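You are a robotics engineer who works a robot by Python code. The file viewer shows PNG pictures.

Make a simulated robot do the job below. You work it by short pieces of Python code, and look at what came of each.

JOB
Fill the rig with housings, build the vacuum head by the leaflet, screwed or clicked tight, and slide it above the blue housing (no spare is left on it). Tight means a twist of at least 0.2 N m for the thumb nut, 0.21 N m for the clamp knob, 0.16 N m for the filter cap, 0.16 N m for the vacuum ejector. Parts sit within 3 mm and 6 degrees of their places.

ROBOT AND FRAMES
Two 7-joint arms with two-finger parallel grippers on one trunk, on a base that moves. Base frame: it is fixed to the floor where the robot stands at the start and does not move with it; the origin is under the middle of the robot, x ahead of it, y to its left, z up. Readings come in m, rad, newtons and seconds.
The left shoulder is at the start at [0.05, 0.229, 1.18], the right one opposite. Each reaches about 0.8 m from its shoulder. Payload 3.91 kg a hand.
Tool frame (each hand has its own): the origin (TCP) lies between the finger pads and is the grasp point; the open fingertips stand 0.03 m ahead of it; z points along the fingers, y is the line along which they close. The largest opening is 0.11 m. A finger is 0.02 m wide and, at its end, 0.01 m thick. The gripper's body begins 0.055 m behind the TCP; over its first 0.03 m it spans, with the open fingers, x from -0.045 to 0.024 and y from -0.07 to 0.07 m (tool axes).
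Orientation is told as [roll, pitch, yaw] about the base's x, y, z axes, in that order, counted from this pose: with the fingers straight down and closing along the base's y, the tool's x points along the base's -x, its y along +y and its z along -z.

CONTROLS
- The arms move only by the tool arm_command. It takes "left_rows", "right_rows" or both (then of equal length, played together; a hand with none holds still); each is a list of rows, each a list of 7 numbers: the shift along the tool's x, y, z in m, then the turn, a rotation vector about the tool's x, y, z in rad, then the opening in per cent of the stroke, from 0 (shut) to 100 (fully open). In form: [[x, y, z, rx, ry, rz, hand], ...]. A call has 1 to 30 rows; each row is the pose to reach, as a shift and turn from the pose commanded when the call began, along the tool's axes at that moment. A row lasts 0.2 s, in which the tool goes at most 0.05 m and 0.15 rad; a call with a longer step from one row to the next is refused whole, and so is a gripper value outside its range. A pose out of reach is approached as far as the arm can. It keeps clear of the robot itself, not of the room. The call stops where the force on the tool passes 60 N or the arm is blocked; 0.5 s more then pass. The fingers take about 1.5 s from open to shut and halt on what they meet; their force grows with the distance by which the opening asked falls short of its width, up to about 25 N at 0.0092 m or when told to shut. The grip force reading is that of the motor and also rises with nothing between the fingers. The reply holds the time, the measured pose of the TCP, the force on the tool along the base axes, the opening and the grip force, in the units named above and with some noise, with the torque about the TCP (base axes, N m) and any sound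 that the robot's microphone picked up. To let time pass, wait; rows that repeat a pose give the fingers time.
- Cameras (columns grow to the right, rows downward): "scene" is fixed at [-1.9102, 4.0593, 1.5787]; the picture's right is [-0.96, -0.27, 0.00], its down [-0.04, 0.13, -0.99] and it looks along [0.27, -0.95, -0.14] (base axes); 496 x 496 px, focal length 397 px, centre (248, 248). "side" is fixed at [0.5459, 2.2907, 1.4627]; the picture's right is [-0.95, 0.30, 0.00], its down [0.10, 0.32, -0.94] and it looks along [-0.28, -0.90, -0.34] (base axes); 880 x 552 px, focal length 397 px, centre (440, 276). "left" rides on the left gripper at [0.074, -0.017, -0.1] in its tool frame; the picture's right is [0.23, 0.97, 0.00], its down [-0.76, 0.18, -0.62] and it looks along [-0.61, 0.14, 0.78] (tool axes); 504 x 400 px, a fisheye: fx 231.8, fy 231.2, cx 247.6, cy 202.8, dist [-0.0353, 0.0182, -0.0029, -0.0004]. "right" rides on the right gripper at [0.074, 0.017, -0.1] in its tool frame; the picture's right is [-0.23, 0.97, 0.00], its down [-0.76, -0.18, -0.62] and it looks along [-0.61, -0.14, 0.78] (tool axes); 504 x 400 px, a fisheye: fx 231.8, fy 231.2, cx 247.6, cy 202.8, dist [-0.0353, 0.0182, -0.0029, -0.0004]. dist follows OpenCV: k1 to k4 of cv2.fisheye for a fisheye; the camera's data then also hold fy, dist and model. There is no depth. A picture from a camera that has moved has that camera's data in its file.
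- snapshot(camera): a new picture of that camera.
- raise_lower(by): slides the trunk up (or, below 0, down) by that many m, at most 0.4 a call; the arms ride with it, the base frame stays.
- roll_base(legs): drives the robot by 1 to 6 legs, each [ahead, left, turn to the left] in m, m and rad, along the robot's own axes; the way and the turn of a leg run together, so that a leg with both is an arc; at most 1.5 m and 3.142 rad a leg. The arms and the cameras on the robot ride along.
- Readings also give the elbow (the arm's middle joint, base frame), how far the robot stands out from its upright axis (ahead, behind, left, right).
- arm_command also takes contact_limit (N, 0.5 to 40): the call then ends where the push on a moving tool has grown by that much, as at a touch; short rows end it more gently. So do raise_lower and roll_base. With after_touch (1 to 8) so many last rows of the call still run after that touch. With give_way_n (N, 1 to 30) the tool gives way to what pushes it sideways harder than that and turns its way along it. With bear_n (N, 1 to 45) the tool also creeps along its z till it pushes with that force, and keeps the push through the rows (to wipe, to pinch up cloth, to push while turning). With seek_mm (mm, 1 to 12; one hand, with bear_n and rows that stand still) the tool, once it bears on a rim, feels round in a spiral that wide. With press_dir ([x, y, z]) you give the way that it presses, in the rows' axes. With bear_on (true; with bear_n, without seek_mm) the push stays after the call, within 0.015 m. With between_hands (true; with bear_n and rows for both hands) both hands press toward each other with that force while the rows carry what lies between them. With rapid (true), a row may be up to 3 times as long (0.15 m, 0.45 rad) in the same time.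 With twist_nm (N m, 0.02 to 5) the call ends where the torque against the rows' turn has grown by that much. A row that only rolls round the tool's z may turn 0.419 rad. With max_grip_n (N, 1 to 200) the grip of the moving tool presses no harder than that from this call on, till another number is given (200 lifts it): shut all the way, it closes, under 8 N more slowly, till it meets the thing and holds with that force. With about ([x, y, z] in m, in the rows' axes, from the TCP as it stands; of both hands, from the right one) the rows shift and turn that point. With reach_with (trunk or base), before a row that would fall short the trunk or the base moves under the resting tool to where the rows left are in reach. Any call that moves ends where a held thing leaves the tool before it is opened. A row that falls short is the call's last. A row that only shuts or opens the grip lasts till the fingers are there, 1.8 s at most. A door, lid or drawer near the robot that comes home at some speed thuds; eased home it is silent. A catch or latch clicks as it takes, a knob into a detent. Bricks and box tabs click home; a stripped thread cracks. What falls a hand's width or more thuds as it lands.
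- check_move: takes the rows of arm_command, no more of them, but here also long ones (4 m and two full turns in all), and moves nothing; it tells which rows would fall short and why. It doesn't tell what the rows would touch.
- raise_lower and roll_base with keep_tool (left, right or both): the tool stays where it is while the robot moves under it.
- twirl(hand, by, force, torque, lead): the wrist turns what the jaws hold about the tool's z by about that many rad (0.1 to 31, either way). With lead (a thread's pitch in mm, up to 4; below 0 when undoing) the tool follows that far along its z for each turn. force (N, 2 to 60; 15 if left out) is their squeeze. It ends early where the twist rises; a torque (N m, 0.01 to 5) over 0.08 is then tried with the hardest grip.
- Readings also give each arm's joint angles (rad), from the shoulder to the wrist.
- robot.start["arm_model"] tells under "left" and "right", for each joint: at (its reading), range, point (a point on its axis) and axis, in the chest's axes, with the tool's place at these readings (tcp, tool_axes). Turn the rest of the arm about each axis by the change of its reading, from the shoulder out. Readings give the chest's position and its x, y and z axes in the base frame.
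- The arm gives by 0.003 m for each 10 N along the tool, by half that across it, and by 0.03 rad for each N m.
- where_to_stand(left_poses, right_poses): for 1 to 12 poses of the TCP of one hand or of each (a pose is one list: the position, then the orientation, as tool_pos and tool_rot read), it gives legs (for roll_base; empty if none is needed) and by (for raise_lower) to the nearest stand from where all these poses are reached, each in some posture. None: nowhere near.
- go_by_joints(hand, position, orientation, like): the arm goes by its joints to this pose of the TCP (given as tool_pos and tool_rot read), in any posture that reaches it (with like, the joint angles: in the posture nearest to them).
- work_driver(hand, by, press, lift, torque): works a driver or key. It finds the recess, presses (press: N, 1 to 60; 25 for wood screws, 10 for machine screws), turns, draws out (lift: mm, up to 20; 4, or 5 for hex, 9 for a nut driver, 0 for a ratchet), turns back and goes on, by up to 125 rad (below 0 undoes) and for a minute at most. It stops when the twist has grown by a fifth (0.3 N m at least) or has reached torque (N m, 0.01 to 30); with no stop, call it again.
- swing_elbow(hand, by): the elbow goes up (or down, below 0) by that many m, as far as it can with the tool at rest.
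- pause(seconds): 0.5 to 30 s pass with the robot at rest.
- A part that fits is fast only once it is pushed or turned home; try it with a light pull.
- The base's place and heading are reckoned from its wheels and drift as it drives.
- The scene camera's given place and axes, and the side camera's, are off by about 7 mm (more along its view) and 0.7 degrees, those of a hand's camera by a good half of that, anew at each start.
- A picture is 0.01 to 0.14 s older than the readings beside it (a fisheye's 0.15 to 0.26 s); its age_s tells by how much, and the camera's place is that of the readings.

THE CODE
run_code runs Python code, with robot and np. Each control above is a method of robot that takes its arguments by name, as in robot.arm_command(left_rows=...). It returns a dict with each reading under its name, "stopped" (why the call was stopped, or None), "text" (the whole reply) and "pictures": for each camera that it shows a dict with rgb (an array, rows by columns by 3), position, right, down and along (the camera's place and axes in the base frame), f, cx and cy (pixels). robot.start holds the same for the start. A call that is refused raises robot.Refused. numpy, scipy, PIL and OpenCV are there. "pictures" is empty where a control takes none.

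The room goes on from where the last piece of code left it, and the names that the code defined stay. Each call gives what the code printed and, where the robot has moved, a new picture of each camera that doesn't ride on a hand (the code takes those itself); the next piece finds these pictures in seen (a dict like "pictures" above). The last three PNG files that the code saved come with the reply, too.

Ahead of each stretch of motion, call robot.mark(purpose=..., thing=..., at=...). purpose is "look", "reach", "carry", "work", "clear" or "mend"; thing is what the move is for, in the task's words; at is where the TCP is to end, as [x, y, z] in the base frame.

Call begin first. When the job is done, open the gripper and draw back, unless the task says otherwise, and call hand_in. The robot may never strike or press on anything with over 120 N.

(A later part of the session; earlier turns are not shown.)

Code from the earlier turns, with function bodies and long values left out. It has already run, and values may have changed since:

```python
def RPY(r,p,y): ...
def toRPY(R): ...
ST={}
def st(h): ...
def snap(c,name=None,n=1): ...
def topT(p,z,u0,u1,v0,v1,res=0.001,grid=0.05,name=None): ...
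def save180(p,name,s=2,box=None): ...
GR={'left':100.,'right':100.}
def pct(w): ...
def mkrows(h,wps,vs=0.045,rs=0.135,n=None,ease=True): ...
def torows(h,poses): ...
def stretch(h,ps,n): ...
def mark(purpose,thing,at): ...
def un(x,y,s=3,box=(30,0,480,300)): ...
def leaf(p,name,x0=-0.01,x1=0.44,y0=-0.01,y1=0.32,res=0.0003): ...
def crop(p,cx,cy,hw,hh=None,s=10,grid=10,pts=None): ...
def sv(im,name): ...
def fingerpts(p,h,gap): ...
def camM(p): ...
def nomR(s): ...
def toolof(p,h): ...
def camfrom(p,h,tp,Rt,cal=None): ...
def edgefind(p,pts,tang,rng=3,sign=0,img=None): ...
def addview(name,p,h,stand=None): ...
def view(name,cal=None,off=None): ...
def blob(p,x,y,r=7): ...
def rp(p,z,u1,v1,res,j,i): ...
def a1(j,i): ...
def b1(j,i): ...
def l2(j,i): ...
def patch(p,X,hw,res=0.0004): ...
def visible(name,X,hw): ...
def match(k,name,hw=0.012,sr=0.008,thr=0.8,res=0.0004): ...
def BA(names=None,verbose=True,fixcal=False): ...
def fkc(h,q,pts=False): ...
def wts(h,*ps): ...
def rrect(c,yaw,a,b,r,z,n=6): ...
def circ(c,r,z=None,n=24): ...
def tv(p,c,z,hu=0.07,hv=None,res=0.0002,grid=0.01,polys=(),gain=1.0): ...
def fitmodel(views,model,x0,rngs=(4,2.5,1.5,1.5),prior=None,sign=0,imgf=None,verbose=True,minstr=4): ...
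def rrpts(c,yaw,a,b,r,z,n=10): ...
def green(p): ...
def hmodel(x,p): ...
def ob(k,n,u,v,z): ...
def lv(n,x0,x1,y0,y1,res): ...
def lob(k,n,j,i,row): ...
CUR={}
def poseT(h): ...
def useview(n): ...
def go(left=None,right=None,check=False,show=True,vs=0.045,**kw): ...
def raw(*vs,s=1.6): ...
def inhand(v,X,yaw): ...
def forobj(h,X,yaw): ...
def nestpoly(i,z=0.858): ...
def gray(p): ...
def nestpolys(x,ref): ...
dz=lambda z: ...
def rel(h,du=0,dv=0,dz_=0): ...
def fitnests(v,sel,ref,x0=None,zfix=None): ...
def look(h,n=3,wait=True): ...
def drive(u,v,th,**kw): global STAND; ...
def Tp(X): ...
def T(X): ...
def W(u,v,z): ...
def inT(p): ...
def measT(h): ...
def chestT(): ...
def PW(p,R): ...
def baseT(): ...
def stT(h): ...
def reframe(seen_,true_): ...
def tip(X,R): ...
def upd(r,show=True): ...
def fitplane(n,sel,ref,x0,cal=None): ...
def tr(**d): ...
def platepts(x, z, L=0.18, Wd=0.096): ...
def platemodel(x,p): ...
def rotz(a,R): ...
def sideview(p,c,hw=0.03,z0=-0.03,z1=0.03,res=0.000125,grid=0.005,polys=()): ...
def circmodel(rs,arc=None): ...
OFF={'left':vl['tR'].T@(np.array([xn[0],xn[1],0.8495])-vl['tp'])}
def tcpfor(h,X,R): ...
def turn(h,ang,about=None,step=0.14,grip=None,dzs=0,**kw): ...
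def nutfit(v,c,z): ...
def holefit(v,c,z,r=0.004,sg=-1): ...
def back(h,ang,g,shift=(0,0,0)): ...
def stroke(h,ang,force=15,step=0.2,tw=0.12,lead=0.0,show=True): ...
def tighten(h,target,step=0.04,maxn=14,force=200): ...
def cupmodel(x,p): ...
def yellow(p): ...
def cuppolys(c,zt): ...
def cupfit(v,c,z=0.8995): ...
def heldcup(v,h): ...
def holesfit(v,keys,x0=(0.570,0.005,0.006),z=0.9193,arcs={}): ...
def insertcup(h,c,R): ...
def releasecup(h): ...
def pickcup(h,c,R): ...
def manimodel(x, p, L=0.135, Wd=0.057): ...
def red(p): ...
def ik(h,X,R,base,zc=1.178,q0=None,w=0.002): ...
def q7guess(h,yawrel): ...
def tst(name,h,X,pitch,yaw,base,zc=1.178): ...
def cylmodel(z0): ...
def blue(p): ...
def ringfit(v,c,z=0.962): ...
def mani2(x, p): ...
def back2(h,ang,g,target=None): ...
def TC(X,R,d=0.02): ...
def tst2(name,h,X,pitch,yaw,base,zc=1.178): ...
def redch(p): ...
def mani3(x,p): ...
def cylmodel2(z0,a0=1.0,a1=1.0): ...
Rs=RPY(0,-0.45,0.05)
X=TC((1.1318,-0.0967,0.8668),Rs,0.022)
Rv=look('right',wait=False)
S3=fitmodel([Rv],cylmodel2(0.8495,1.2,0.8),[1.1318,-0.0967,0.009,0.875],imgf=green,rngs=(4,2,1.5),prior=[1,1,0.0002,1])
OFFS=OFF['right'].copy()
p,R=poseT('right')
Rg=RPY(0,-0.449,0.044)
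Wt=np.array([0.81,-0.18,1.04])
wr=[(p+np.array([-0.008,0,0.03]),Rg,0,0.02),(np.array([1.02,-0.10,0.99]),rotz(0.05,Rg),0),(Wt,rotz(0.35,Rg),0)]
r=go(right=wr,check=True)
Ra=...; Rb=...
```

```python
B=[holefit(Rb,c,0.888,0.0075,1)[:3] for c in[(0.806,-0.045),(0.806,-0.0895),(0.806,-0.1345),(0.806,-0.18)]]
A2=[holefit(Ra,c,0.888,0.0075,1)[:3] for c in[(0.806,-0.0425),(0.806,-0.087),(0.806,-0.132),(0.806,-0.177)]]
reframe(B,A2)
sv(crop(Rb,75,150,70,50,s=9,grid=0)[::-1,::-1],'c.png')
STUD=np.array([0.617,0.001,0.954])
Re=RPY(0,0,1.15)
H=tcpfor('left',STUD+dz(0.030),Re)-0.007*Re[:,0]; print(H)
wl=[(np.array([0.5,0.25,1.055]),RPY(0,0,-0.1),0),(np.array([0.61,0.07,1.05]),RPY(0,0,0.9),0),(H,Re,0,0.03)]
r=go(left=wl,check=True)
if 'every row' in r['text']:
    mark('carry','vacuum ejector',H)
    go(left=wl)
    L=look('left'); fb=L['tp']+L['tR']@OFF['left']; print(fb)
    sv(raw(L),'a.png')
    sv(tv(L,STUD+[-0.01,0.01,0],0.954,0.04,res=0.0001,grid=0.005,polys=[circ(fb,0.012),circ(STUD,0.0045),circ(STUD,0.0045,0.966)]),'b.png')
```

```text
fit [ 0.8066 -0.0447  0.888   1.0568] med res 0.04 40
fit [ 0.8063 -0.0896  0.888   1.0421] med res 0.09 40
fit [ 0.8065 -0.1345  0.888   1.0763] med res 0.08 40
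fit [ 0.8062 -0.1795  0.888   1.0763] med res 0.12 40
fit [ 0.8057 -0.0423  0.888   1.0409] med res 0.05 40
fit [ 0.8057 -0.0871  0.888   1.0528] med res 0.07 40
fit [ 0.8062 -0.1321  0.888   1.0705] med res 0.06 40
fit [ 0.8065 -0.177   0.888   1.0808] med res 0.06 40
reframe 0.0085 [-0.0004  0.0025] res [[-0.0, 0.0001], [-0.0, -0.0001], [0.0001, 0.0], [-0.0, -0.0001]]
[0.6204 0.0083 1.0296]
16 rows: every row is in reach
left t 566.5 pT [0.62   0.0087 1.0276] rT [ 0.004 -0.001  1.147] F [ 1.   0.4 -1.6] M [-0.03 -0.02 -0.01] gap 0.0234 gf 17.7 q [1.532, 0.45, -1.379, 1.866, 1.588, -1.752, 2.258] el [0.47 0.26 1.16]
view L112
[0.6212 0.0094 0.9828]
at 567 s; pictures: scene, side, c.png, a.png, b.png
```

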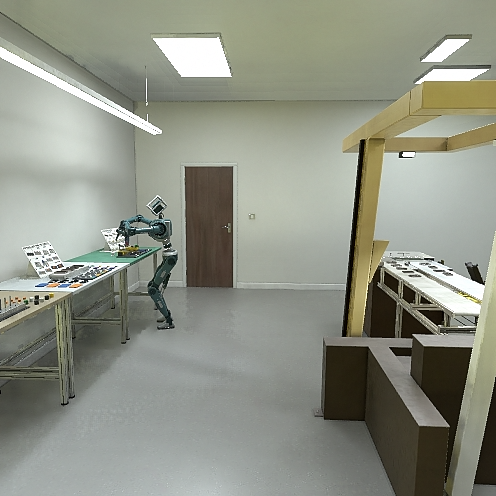

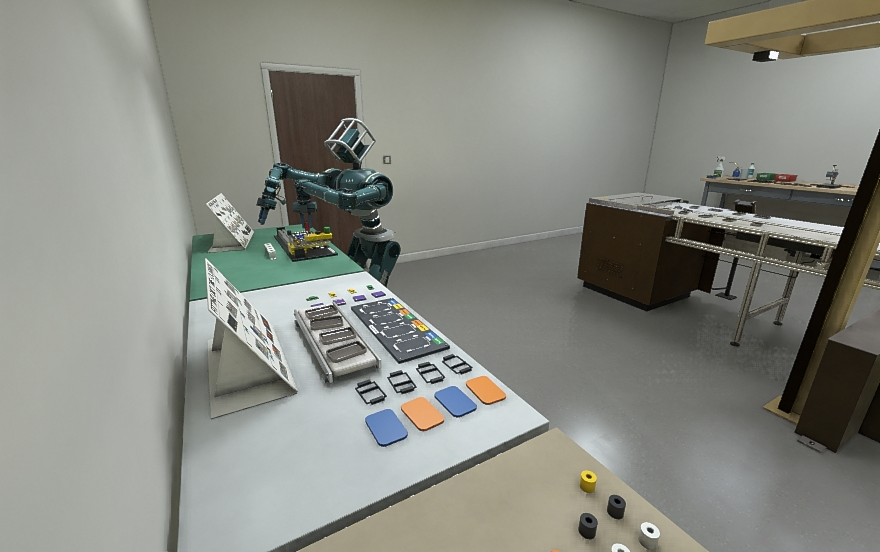

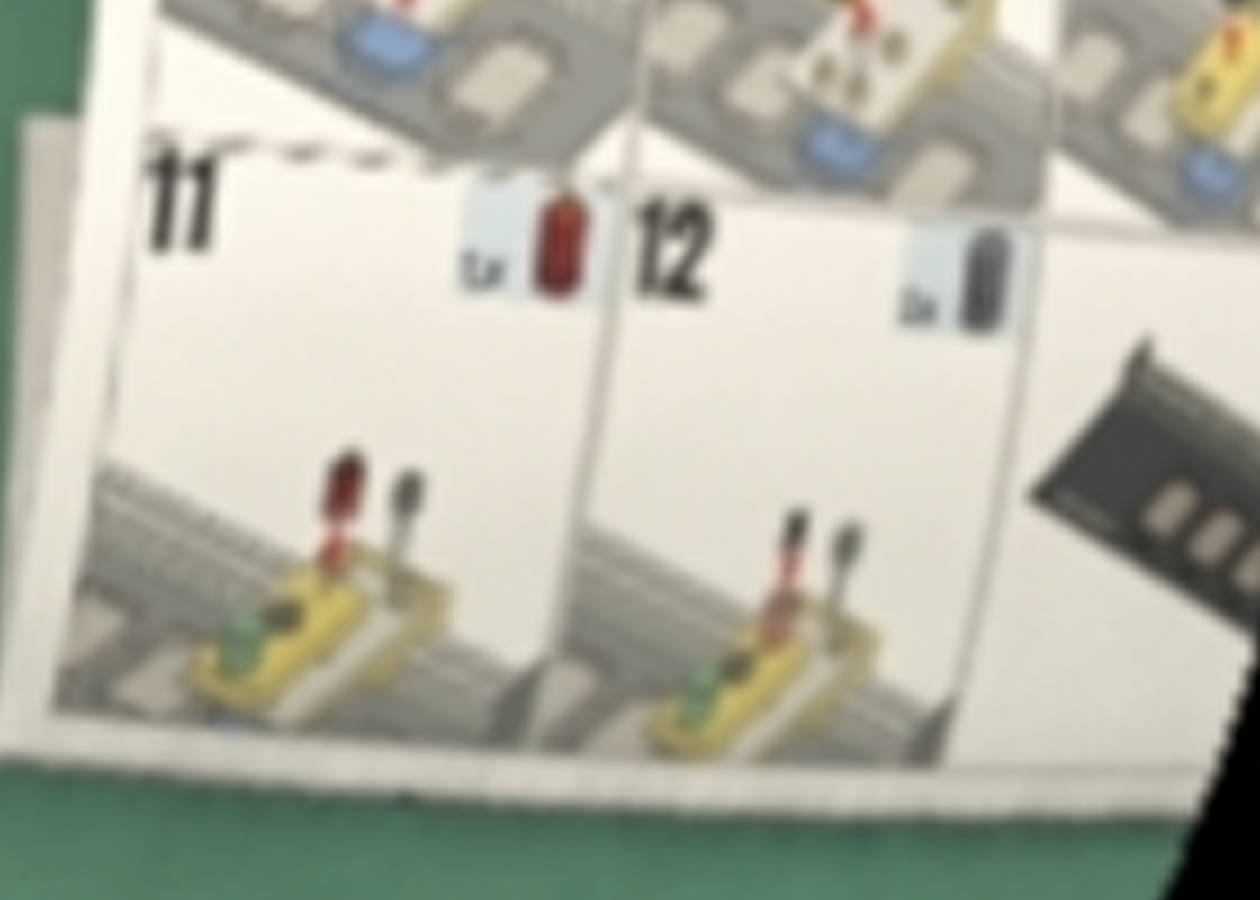

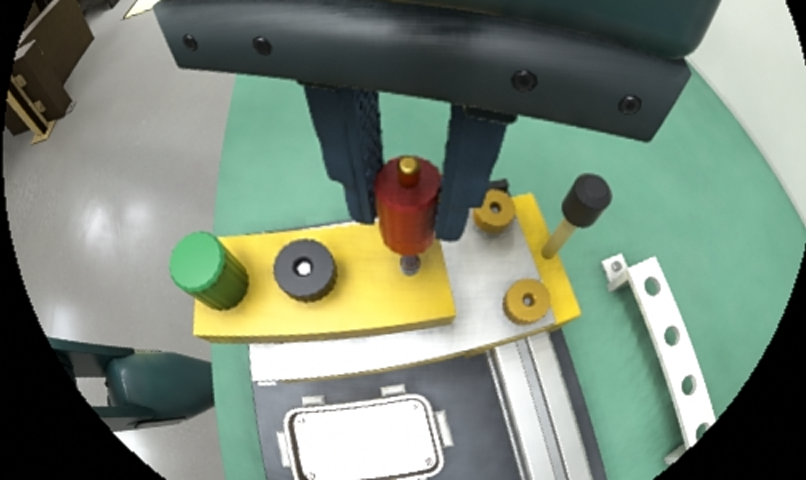

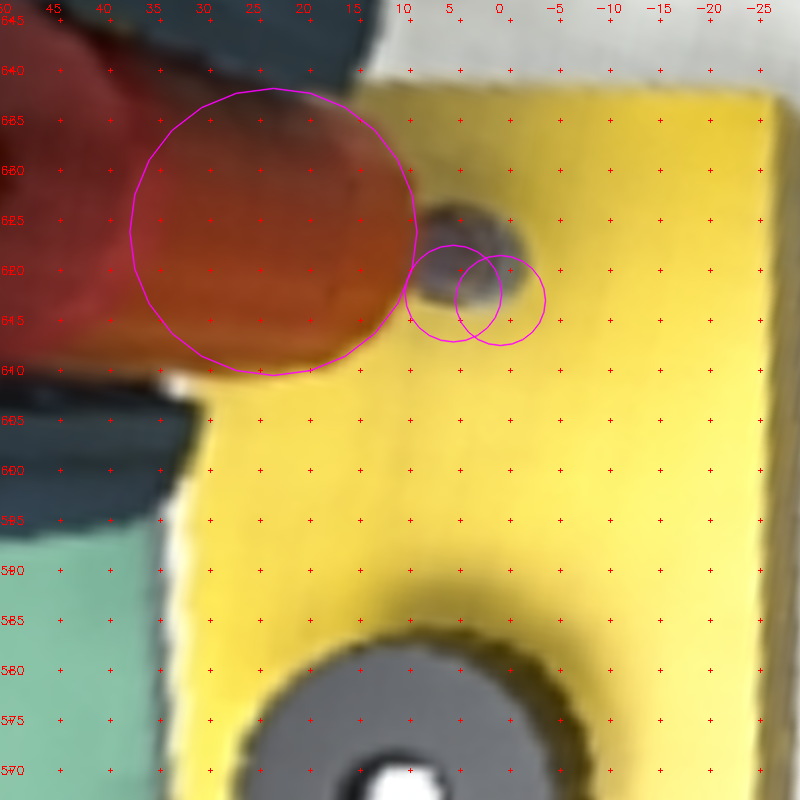

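```python
st=fitmodel([L],circmodel([0.0048],arc=1.4),[0.6208,0.003,0.954,1],prior=[1,1,1e-5,.03],rngs=(2,1.5),imgf=redch)
def arcnear(r,arc):
    def model(x,p):
        d=p['position'][:2]-np.array(x[:2]); t=np.arctan2(d[1],d[0])+np.linspace(-arc,arc,30)
        return np.c_[x[0]+r*x[3]*np.cos(t),x[1]+r*x[3]*np.sin(t),0*t+x[2]],np.c_[-np.sin(t),np.cos(t),0*t]
    return model
st=fitmodel([L],arcnear(0.0048,1.5),[0.6208,0.003,0.954,1],prior=[1,1,1e-5,.05],rngs=(2,1.5),imgf=redch)
ej=fitmodel([L],arcnear(0.012,1.4),[*fb,1],prior=[1,1,1e-5,.03],rngs=(2,1.5),imgf=green)
print(L['tR'].T@(ej[:3]-L['tp']),OFF['left'])
L112=L
```

```text
fit [0.6213 0.0038 0.954  1.2037] med res 0.57 40
fit [0.621  0.0024 0.954  0.89  ] med res 0.13 34
fit [0.6215 0.009  0.9828 0.9492] med res 0.12 34
[ 0.0012 -0.0003  0.0456] [0.001  0.0001 0.0456]
at 567 s; pictures: none, as the robot has not moved
```

```python
useview('L112'); P=np.array([0.621,0.0026,0])
mark('carry','vacuum ejector',tcpfor('left',P+dz(0.96),Re))
go(left=[(tcpfor('left',P+dz(0.978),Re),Re,0,0.008),(tcpfor('left',P+dz(0.971),Re),Re,0,0.004)],show=False)
r=go(left=[(tcpfor('left',P+dz(0.953),Re),Re,0,0.002)],contact_limit=3.5)
L=look('left',wait=False); fb=L['tp']+L['tR']@OFF['left']; print(fb)
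sv(raw(L),'a.png')
sv(tv(L,STUD+[-0.01,0.0,0],0.954,0.04,res=0.0001,grid=0.005,polys=[circ(fb,0.012),circ(P,0.0045,0.954)]),'b.png')
```

```text
STOPPED: stopped in row 8 (left hand): the force on the tool changed by as much as was asked; the commanded pose now lies on the row's line, as far along as the tool got
left t 570.0 pT [0.6196 0.0008 1.0044] rT [ 0.002 -0.004  1.144] F [-2.3  0.2 -0.7] M [-0.01  0.05  0.  ] gap 0.0234 gf 17.3 q [1.492, 0.436, -1.405, 1.871, 1.543, -1.721, 2.267] el [0.48 0.26 1.15]
view L113
[0.6196 0.0011 0.9599]
at 570 s; pictures: scene, side, a.png, b.png
```

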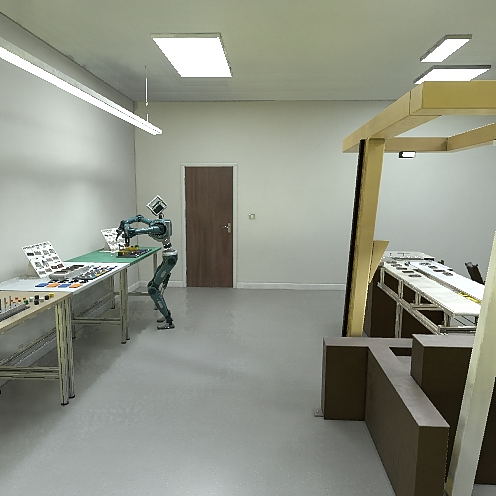

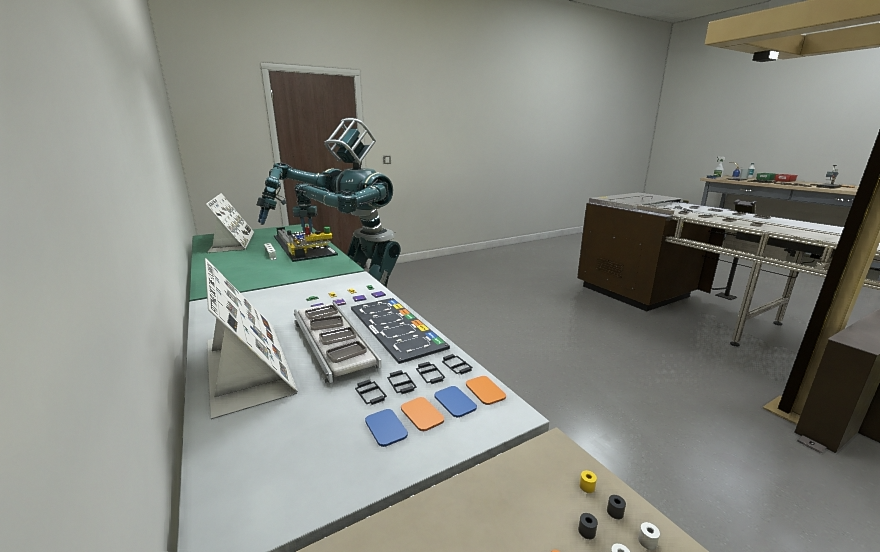

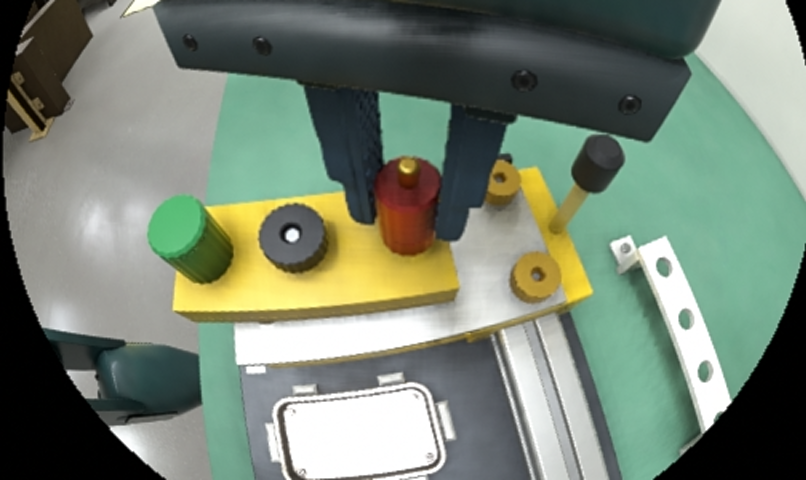

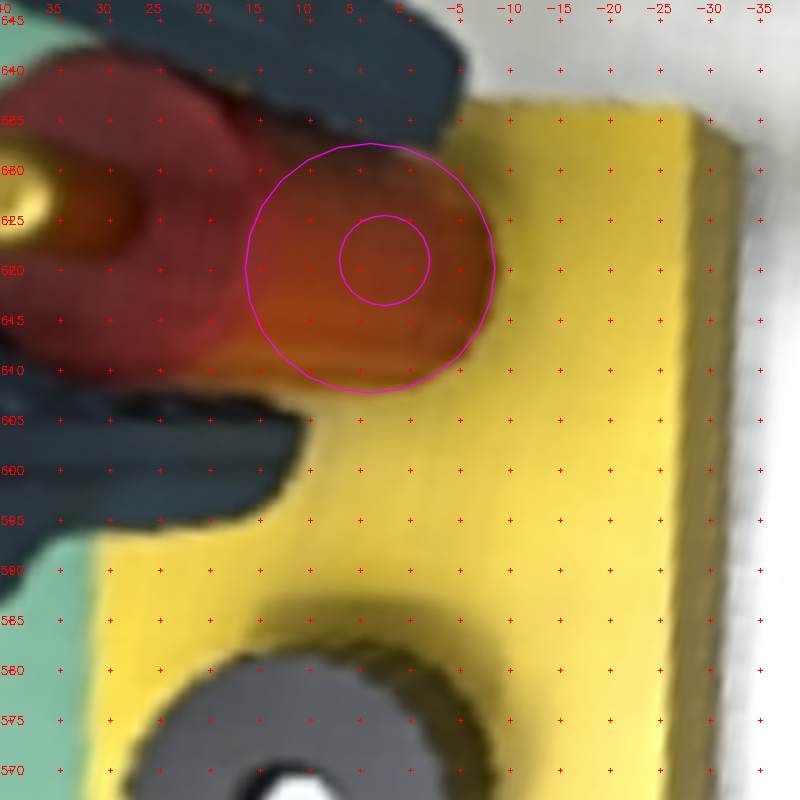

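```python
print(robot.check_move(left_rows=[[0,0,0,0,0,4.6*i/23,0] for i in range(1,24)])['text'])
mark('work','vacuum ejector',rel('left',0,0,-0.004))
r=turn('left',4.6,about=(0.001,0,0.04),step=0.21,bear_n=3,twist_nm=0.12)
L=look('left'); print(L['tp'],L['tp']+L['tR']@OFF['left'])
sv(raw(L),'a.png')
```

```text
every row is in reach
left t 574.9 pT [0.62   0.0015 1.0038] rT [ 0.004 -0.003  2.826] F [-4.  -1.4  2.7] M [ 0.02  0.05 -0.01] gap 0.0234 gf 18.2 q [1.47, 0.438, -1.384, 1.878, 1.531, -1.733, -2.332] el [0.48 0.26 1.15]
view L114
[0.6175 0.0015 1.0041] [0.6184 0.0009 0.9585]
at 575 s; pictures: scene, side, a.png
```

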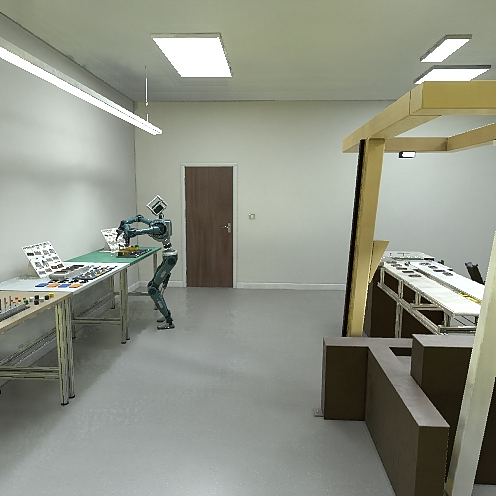

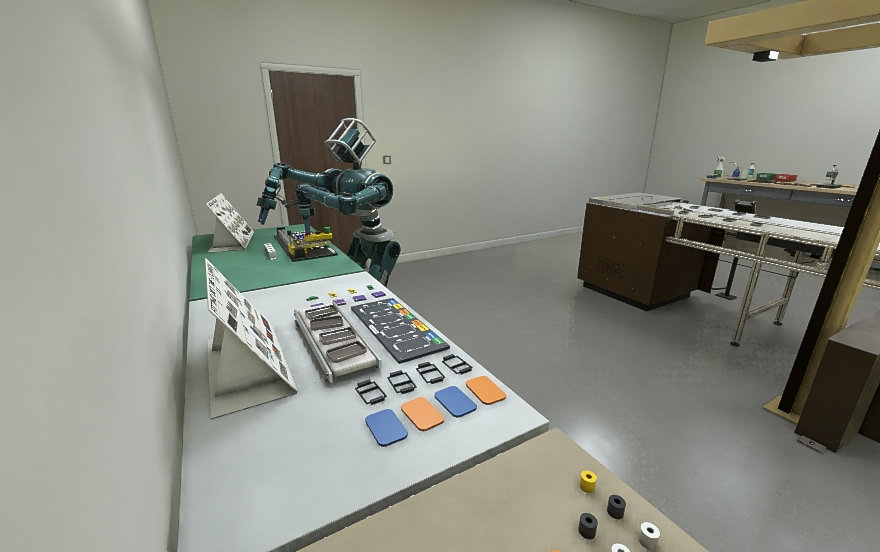

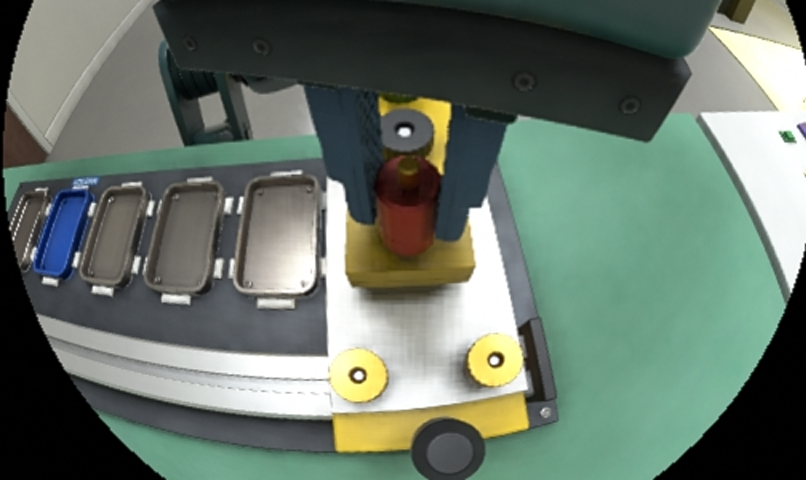

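```python
sh=(-0.0002,0.0005,0)
for i in range(5):
    back('left',4.6,pct(0.033),sh); print('start',measT('left')[0],sh)
    r,d=stroke('left',4.6,force=15,step=0.24,tw=0.1,lead=0.0013)
    if r['stopped'] or d<4.4: break
    F=measT('left')[1].T@T(ST['left_ft_force'])
    sh=(float(np.clip(F[0]*0.00016,-.001,.001)),float(np.clip(F[1]*0.00016,-.001,.001)),0) if np.hypot(F[0],F[1])>2.5 else (0,0,0)
L=look('left',wait=bool(not r['stopped'])); sv(raw(L),'a.png'); stT('left')
```

```text
start [0.6183 0.0021 1.0015] (-0.0002, 0.0005, 0)
stroke t 584.8 turned 4.60 p [0.6196 0.0017 1.0032] F0 [ 2.8 -3.4  0.2] F [-2.6 -0.1  0.3] Mz 0.02 gap 0.0243 elz 1.1513
start [0.6194 0.0022 1.0033] (-0.000387882785523934, 0.00014855270805502616, 0)
stroke t 593.8 turned 4.61 p [0.6197 0.0007 0.9999] F0 [-0.3 -0.9  0.5] F [ 0.5 -2.2  0.2] Mz 0.01 gap 0.0239 elz 1.1479
start [0.6197 0.001  0.9999] (0, 0, 0)
stroke t 602.2 turned 4.61 p [0.6194 0.0001 0.9992] F0 [ 0.7  0.5 -0.1] F [-0.5  0.4  0. ] Mz 0.06 gap 0.0237 elz 1.1488
start [0.6195 0.0013 0.999 ] (0, 0, 0)
STOPPED: stopped in row 3 (left hand): the torque grew by the amount asked; the commanded pose is now the measured one
stroke t 607.5 turned 0.21 p [0.6201 0.0009 1.0001] F0 [ 1.2 -0.9  0.2] F [0.9 1.6 0.9] Mz -0.18 gap 0.0239 elz 1.1362
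view L115
left t 607.5 pT [0.6201 0.0009 1.0001] rT [-0.002  0.001  0.927] F [0.9 1.6 0.9] M [ 0.03  0.   -0.18] gap 0.0239 gf 13.8 q [1.442, 0.433, -1.363, 1.876, 1.506, -1.751, 2.051] el [0.47 0.26 1.14]
at 608 s; pictures: scene, side, a.png
```

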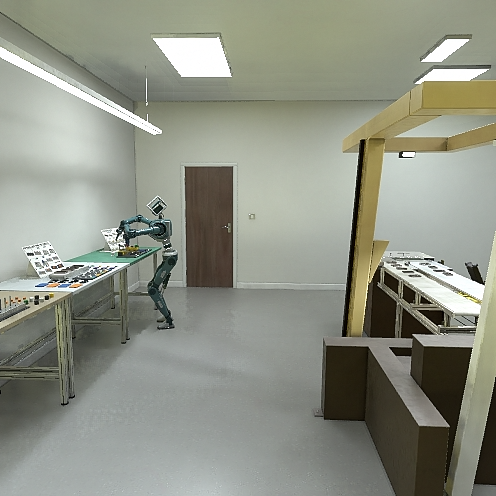

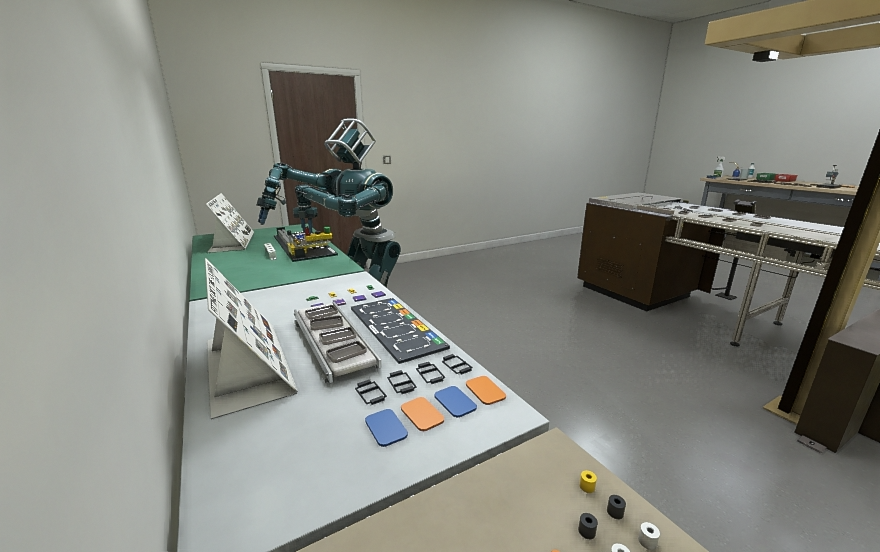

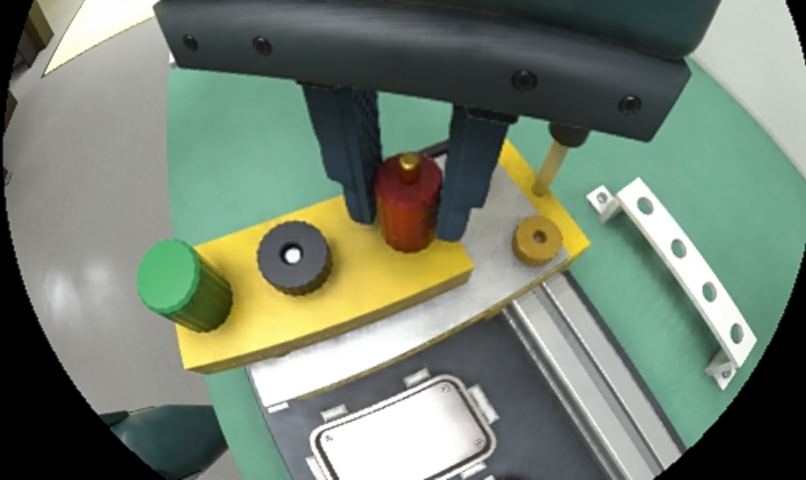

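```python
tighten('left',0.23,step=0.04,maxn=13)
```

```text
[(np.float64(0.027), 0.18), (np.float64(0.065), 0.16), (np.float64(0.107), 0.2), (np.float64(0.145), 0.25)]
left t 610.6 pT [0.62   0.0007 1.0001] rT [0.003 0.003 0.785] F [-1.2 -0.6 -0.8] M [-0.02  0.03  0.25] gap 0.0236 gf 24.2 q [1.443, 0.429, -1.365, 1.874, 1.508, -1.751, 1.908] el [0.48 0.26 1.14]
at 611 s; pictures: scene, side
```

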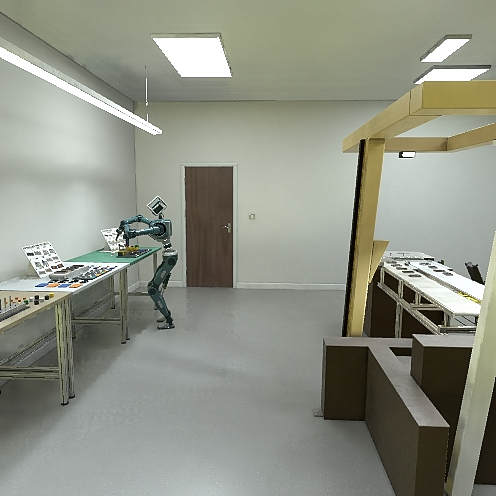

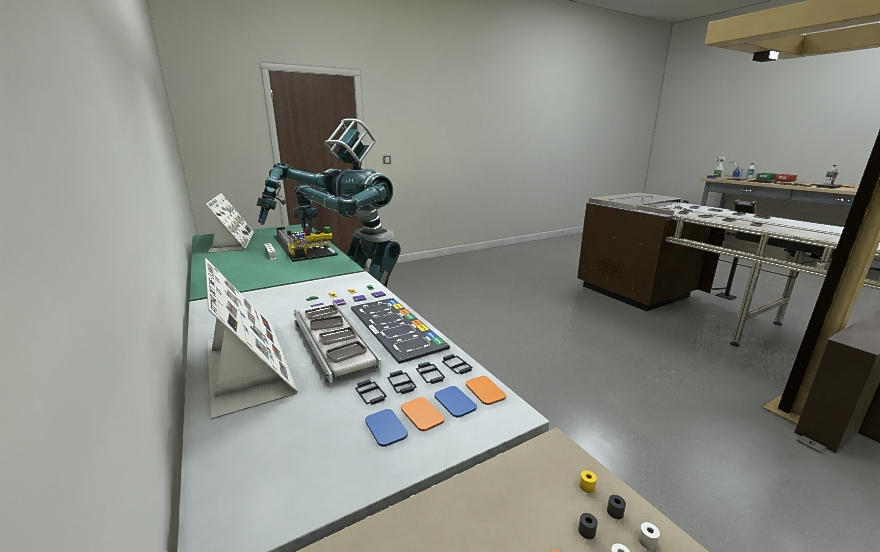

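```python
LP=np.array([0.57,0.23,1.06])
mark('clear','vacuum ejector',LP)
upd(robot.arm_command(left_rows=[[0,0,0,0,0,0,pct(0.038)]])); GR['left']=pct(0.038); CUR.pop('left',None)
p,R=measT('left')
wl=[(p+dz(0.045),R,None,0.023),(np.array([0.61,0.06,1.062]),RPY(0,0,0.4),45),(LP,RPY(0,0,-0.7),60)]
print(go(left=wl,check=True)['stopped'])
go(left=wl)
CUR.pop('right',None)
NIP=np.array([0.620,0.001,1.002]); Rr=RPY(0,-0.449,0.7)
OFF['right']=OFFS.copy()
H=tcpfor('right',NIP+dz(0.013),Rr); print(H)
wr=[(np.array([0.69,-0.10,1.075]),RPY(0,-0.449,0.6),0),(H+np.array([0.008,-0.02,0.012]),Rr,0),(H,Rr,0,0.015)]
r=go(right=wr+[(H-dz(0.025),Rr,0)],check=True)
if 'every row' in r['text']:
    mark('carry','silencer',H)
    go(right=wr)
    Rv=look('right'); L=look('left',wait=False); fb=Rv['tp']+Rv['tR']@OFF['right']; print(fb)
    sv(raw(L,Rv),'a.png')
    sv(tv(Rv,NIP+[0.01,0.01,0],0.992,0.04,res=0.0001,grid=0.005,polys=[circ(fb,0.009),circ(NIP,0.00375),circ(NIP,0.012,0.992)]),'b.png')
```

```text
14 rows: every row is in reach
None
left t 614.8 pT [0.5699 0.2317 1.058 ] rT [ 0.001 -0.002 -0.699] F [ 0.8 -0.4  0.2] M [ 0.03  0.02 -0.02] gap 0.0659 gf 0.1 q [1.52, 1.07, -1.258, 1.918, 1.641, -1.827, -0.148] el [0.31 0.37 1.17]
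[ 0.6135 -0.0044  1.0523]
10 rows: every row is in reach
right t 617.0 pT [ 0.6135 -0.0056  1.0516] rT [-0.007 -0.45   0.699] F [ 1.5 -0.1 -0.2] M [ 0.01 -0.01 -0.02] gap 0.0168 gf 24.7 q [1.97, 0.218, -1.754, 1.995, -1.705, 1.248, -1.709] el [ 0.65 -0.33  1.28]
view R116
view L117
[0.62   0.0003 1.0144]
at 618 s; pictures: scene, side, a.png, b.png
```

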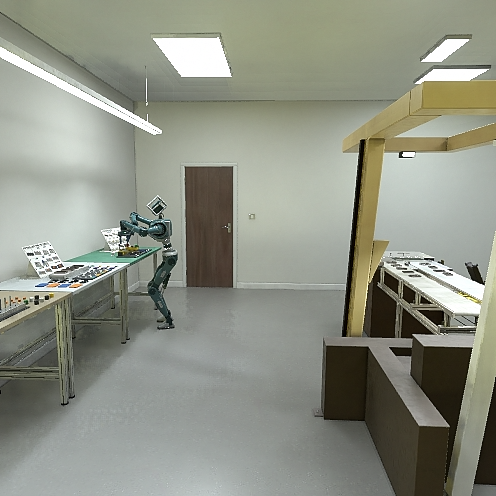

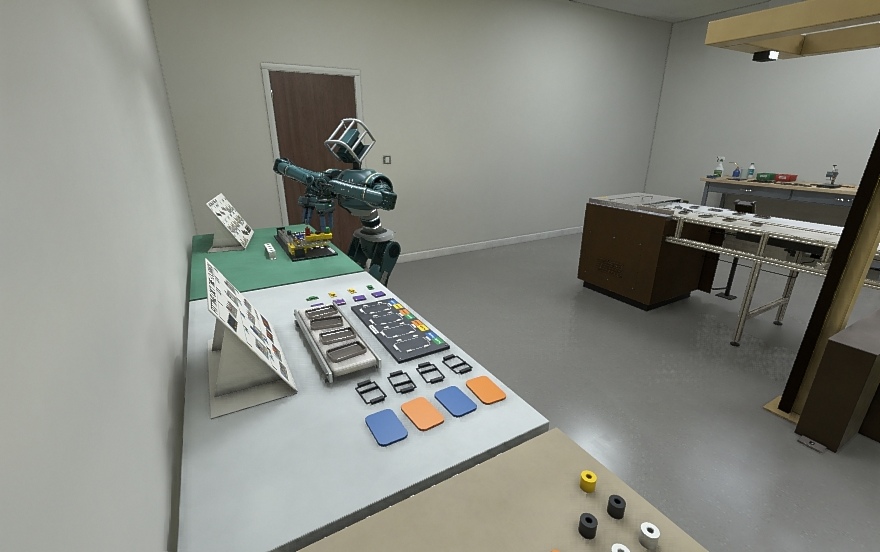

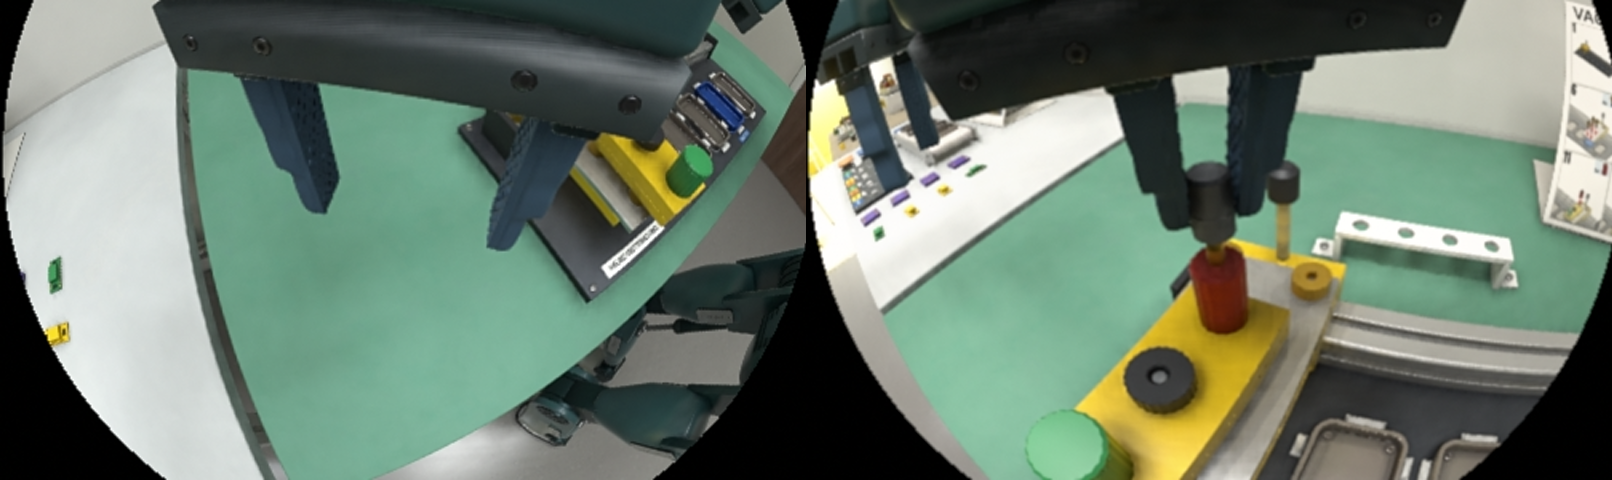

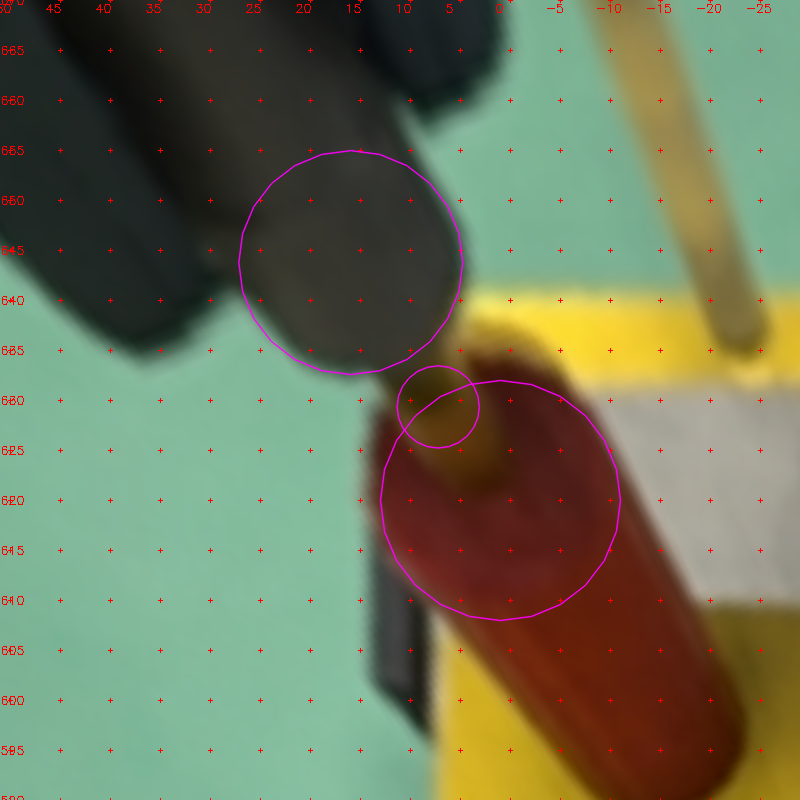

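```python
R116=Rv
def rg_(p): return np.clip(128+(p['rgb'][...,0].astype(float)-p['rgb'][...,1].astype(float))*1.5,0,255)
for zb in(0.954,0.9565):
    e=fitmodel([Rv],arcnear(0.0122,1.4),[0.621,0.0015,zb,1],prior=[1,1,1e-5,.02],rngs=(3,2,1.5),imgf=green)
L115=view('L115')
e2=fitmodel([L115],arcnear(0.0122,1.3),[0.620,0.001,0.954,1],prior=[1,1,1e-5,.02],rngs=(3,2,1.5),imgf=green)
sv(np.hstack([sideview(L115,(e2[0],e2[1],0.985),0.025,-0.045,0.04,0.0001),sideview(Rv,(e[0],e[1],0.985),0.025,-0.045,0.04,0.0001)]),'a.png')
```

```text
fit [0.6219 0.0021 0.954  0.923 ] med res 0.13 34
fit [0.6203 0.001  0.9565 0.9079] med res 0.13 34
fit [0.6218 0.0013 0.954  0.8957] med res 0.14 34
at 618 s; pictures: a.png
```

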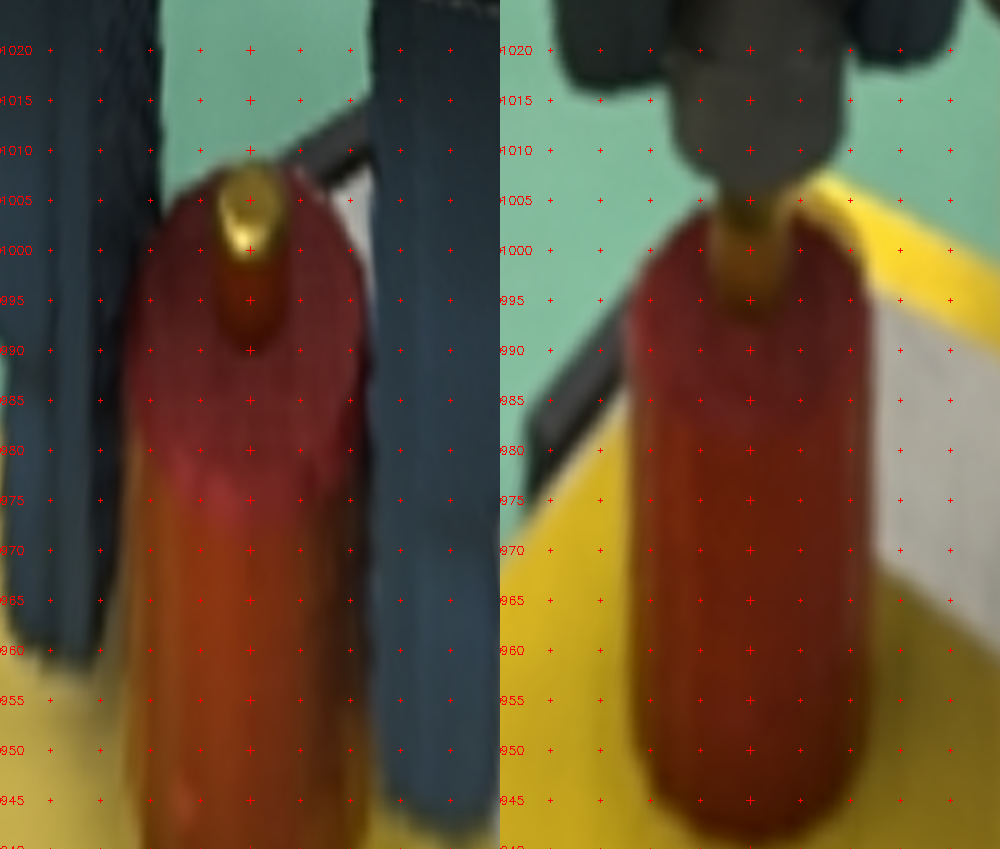

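```python
useview('R116'); P=np.array([0.6205,0.0011,0])
mark('carry','silencer',tcpfor('right',P+dz(0.997),Rr))
r=go(right=[(tcpfor('right',P+dz(1.011),Rr),Rr,0,0.003),(tcpfor('right',P+dz(0.993),Rr),Rr,0,0.002)],contact_limit=3.5)
print([l for l in r['text'].split('\n') if 'sound' in l or 'click' in l])
Rv=look('right',wait=False); fb=Rv['tp']+Rv['tR']@OFF['right']; print(fb)
sv(raw(Rv),'a.png')
sv(sideview(Rv,(P[0],P[1],0.995),0.025,-0.04,0.04,0.0001),'b.png')
```

```text
STOPPED: stopped in row 8 (right hand): the force on the tool changed by as much as was asked; the commanded pose now lies on the row's line, as far along as the tool got
right t 619.7 pT [ 0.6139 -0.0041  1.0427] rT [-0.007 -0.45   0.699] F [ 0.6 -1.2  0.3] M [-0.   -0.02 -0.01] gap 0.0168 gf 24.6 q [1.953, 0.209, -1.77, 1.991, -1.731, 1.237, -1.696] el [ 0.66 -0.33  1.28]
[]
view R118
[0.6196 0.0031 1.0043]
at 620 s; pictures: scene, side, a.png, b.png
```

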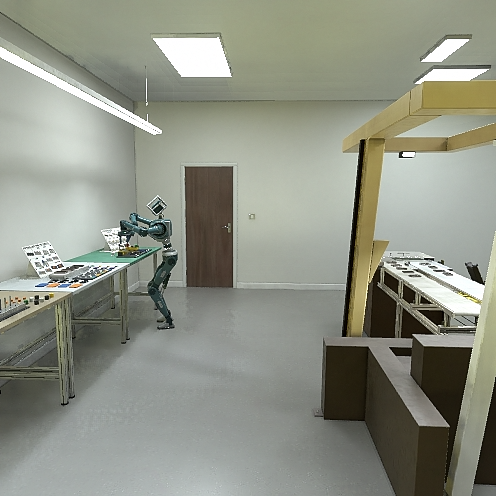

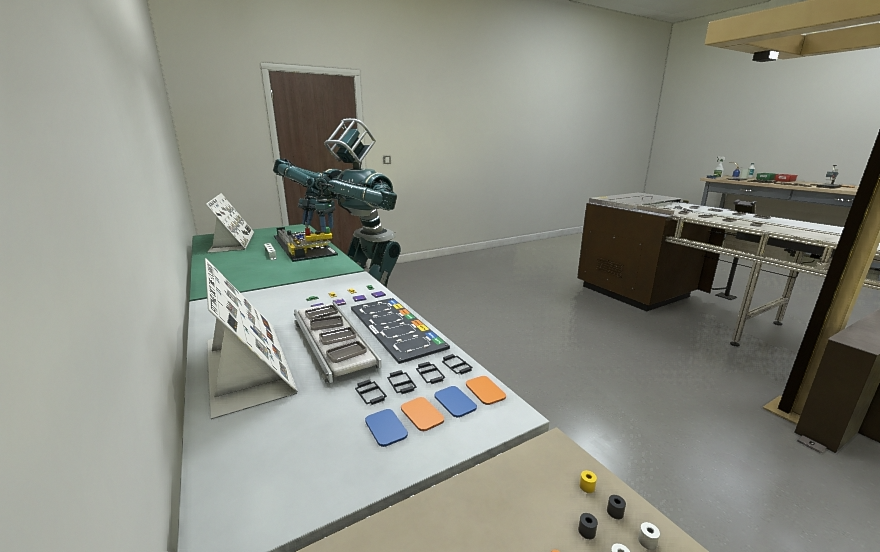

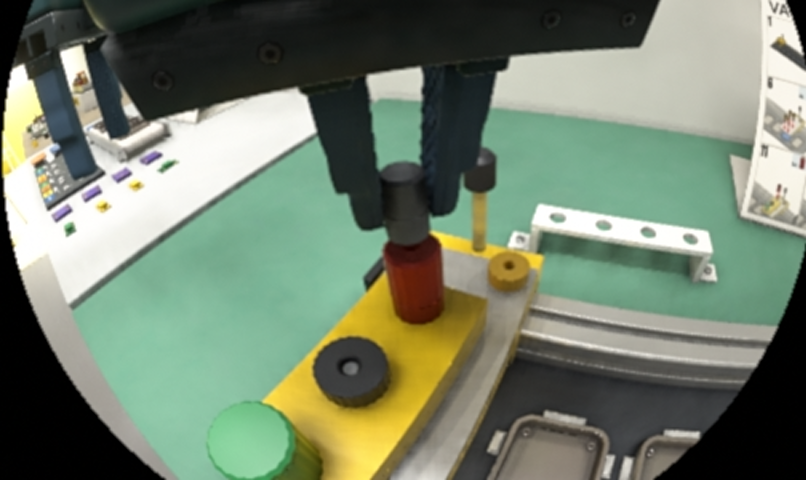

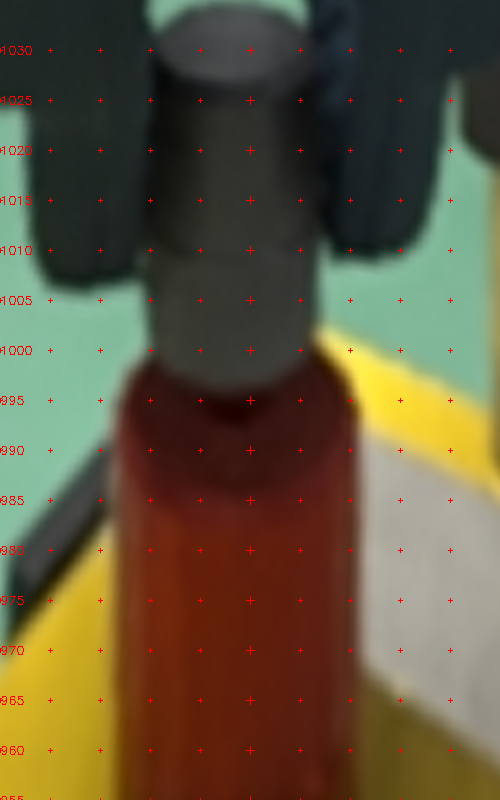

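```python
p,R=poseT('right'); dn=R.T@np.array([0,0,-1.0])
mark('work','silencer',p-dz(0.009))
r=upd(robot.arm_command(right_rows=[[0,0,0,0,0,0,0]]*3,bear_n=15,seek_mm=3,press_dir=[float(a) for a in dn])); CUR.pop('right',None)
print([l for l in r['text'].split('\n') if not l.startswith(('left_','right_','chest','stands','robot x','trunk'))])
stT('right')
Rv=look('right',wait=False); fb=Rv['tp']+Rv['tR']@OFF['right']; print(fb)
sv(raw(Rv),'a.png')
sv(sideview(Rv,(P[0],P[1],0.995),0.025,-0.04,0.04,0.0001),'b.png')
```

```text
STOPPED: stopped in row 3 (right hand): it sank and bears again, or is held from two sides; the commanded pose is now the measured one
the right tool went since the first touch: [0.0005, -0.0005, -0.0008] | heard: snap
['t: 621.9', "right joints allow a turn about the tool's z of: [5.061, -1.222]", 'the right tool went since the first touch: [0.0005, -0.0005, -0.0008]', 'heard: snap']
right t 621.9 pT [ 0.614  -0.0033  1.034 ] rT [ 0.004 -0.455  0.704] F [-2.3  0.3  0.3] M [-0.05  0.05  0.  ] gap 0.0168 gf 25.0 q [1.936, 0.215, -1.784, 2.0, -1.759, 1.22, -1.689] el [ 0.66 -0.33  1.28]
view R119
[0.6196 0.0011 0.997 ]
at 622 s; pictures: scene, side, a.png, b.png
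```

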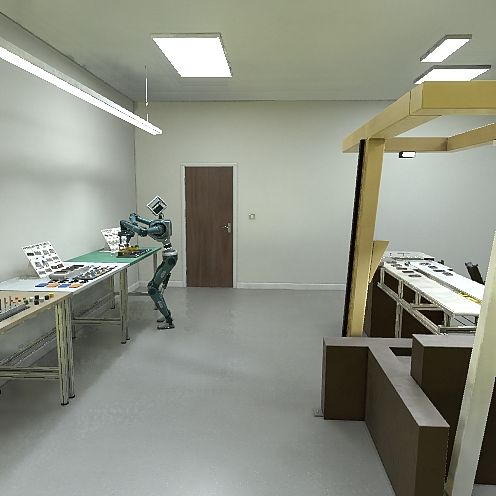

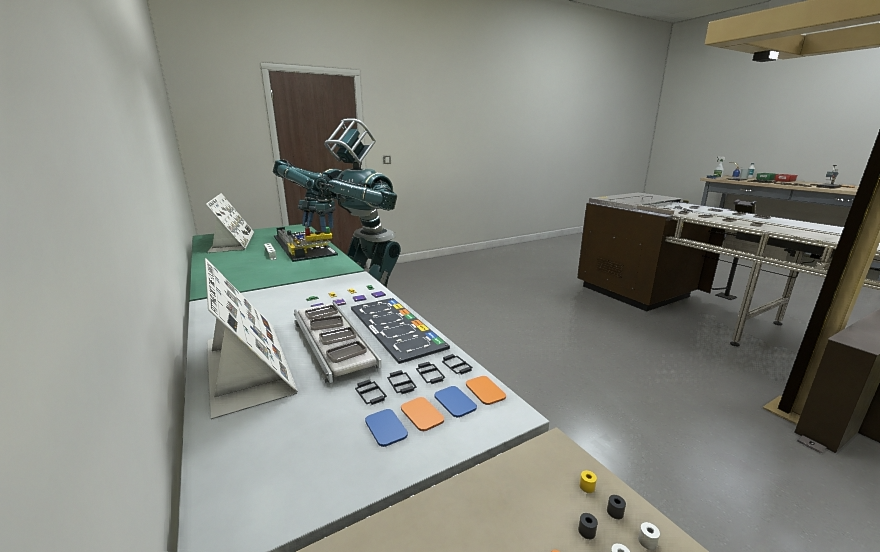

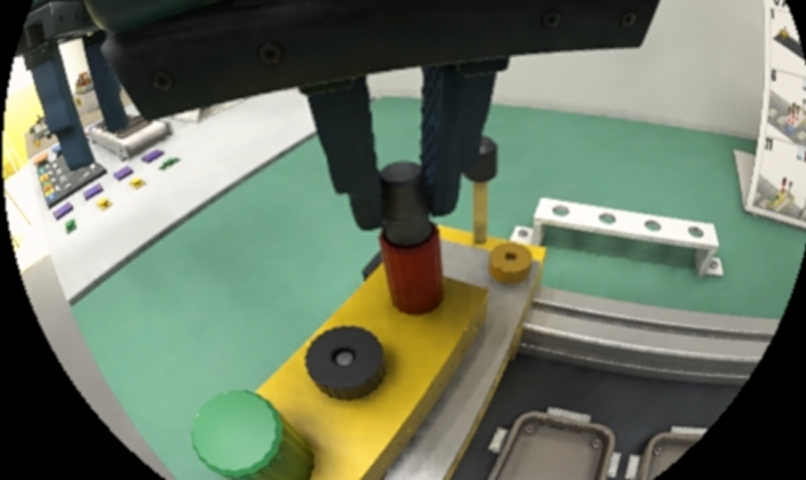

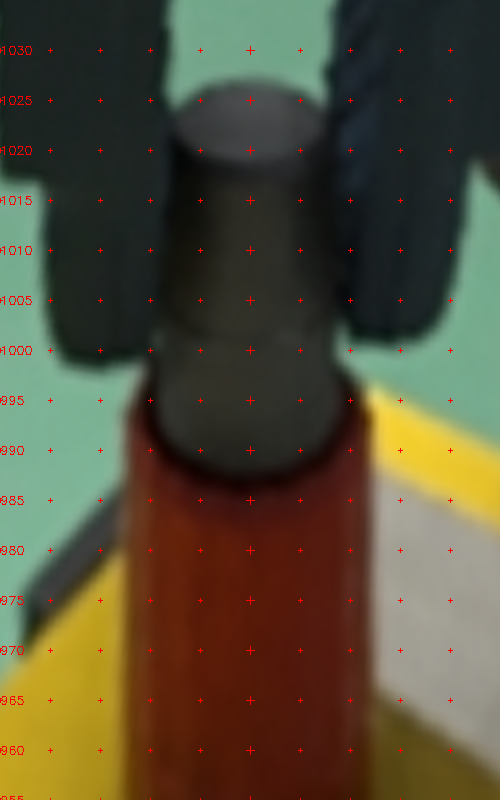

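```python
p,R=poseT('right')
mark('work','silencer',p+dz(0.001))
r=go(right=[(p+dz(0.004),R,0,0.0007)],contact_limit=3.5)
print([l for l in r['text'].split('\n') if not l.startswith(('left_','right_','chest','stands','robot x','trunk'))])
Rv=look('right',wait=False); fb=Rv['tp']+Rv['tR']@OFF['right']; print(fb)
sv(sideview(Rv,(P[0],P[1],0.995),0.025,-0.04,0.04,0.0001),'b.png')
```

```text
STOPPED: stopped in row 4 (right hand): the force on the tool changed by as much as was asked; the commanded pose now lies on the row's line, as far along as the tool got
right t 623.3 pT [ 0.614  -0.0031  1.0341] rT [ 0.002 -0.453  0.704] F [-0.2 -0.4 -0.8] M [ 0.04 -0.04  0.  ] gap 0.0168 gf 24.8 q [1.936, 0.213, -1.782, 1.997, -1.756, 1.223, -1.693] el [ 0.66 -0.33  1.28]
['t: 623.3', "right joints allow a turn about the tool's z of: [5.061, -1.222]"]
view R120
[0.6204 0.0023 0.9957]
at 623 s; pictures: scene, side, b.png
```

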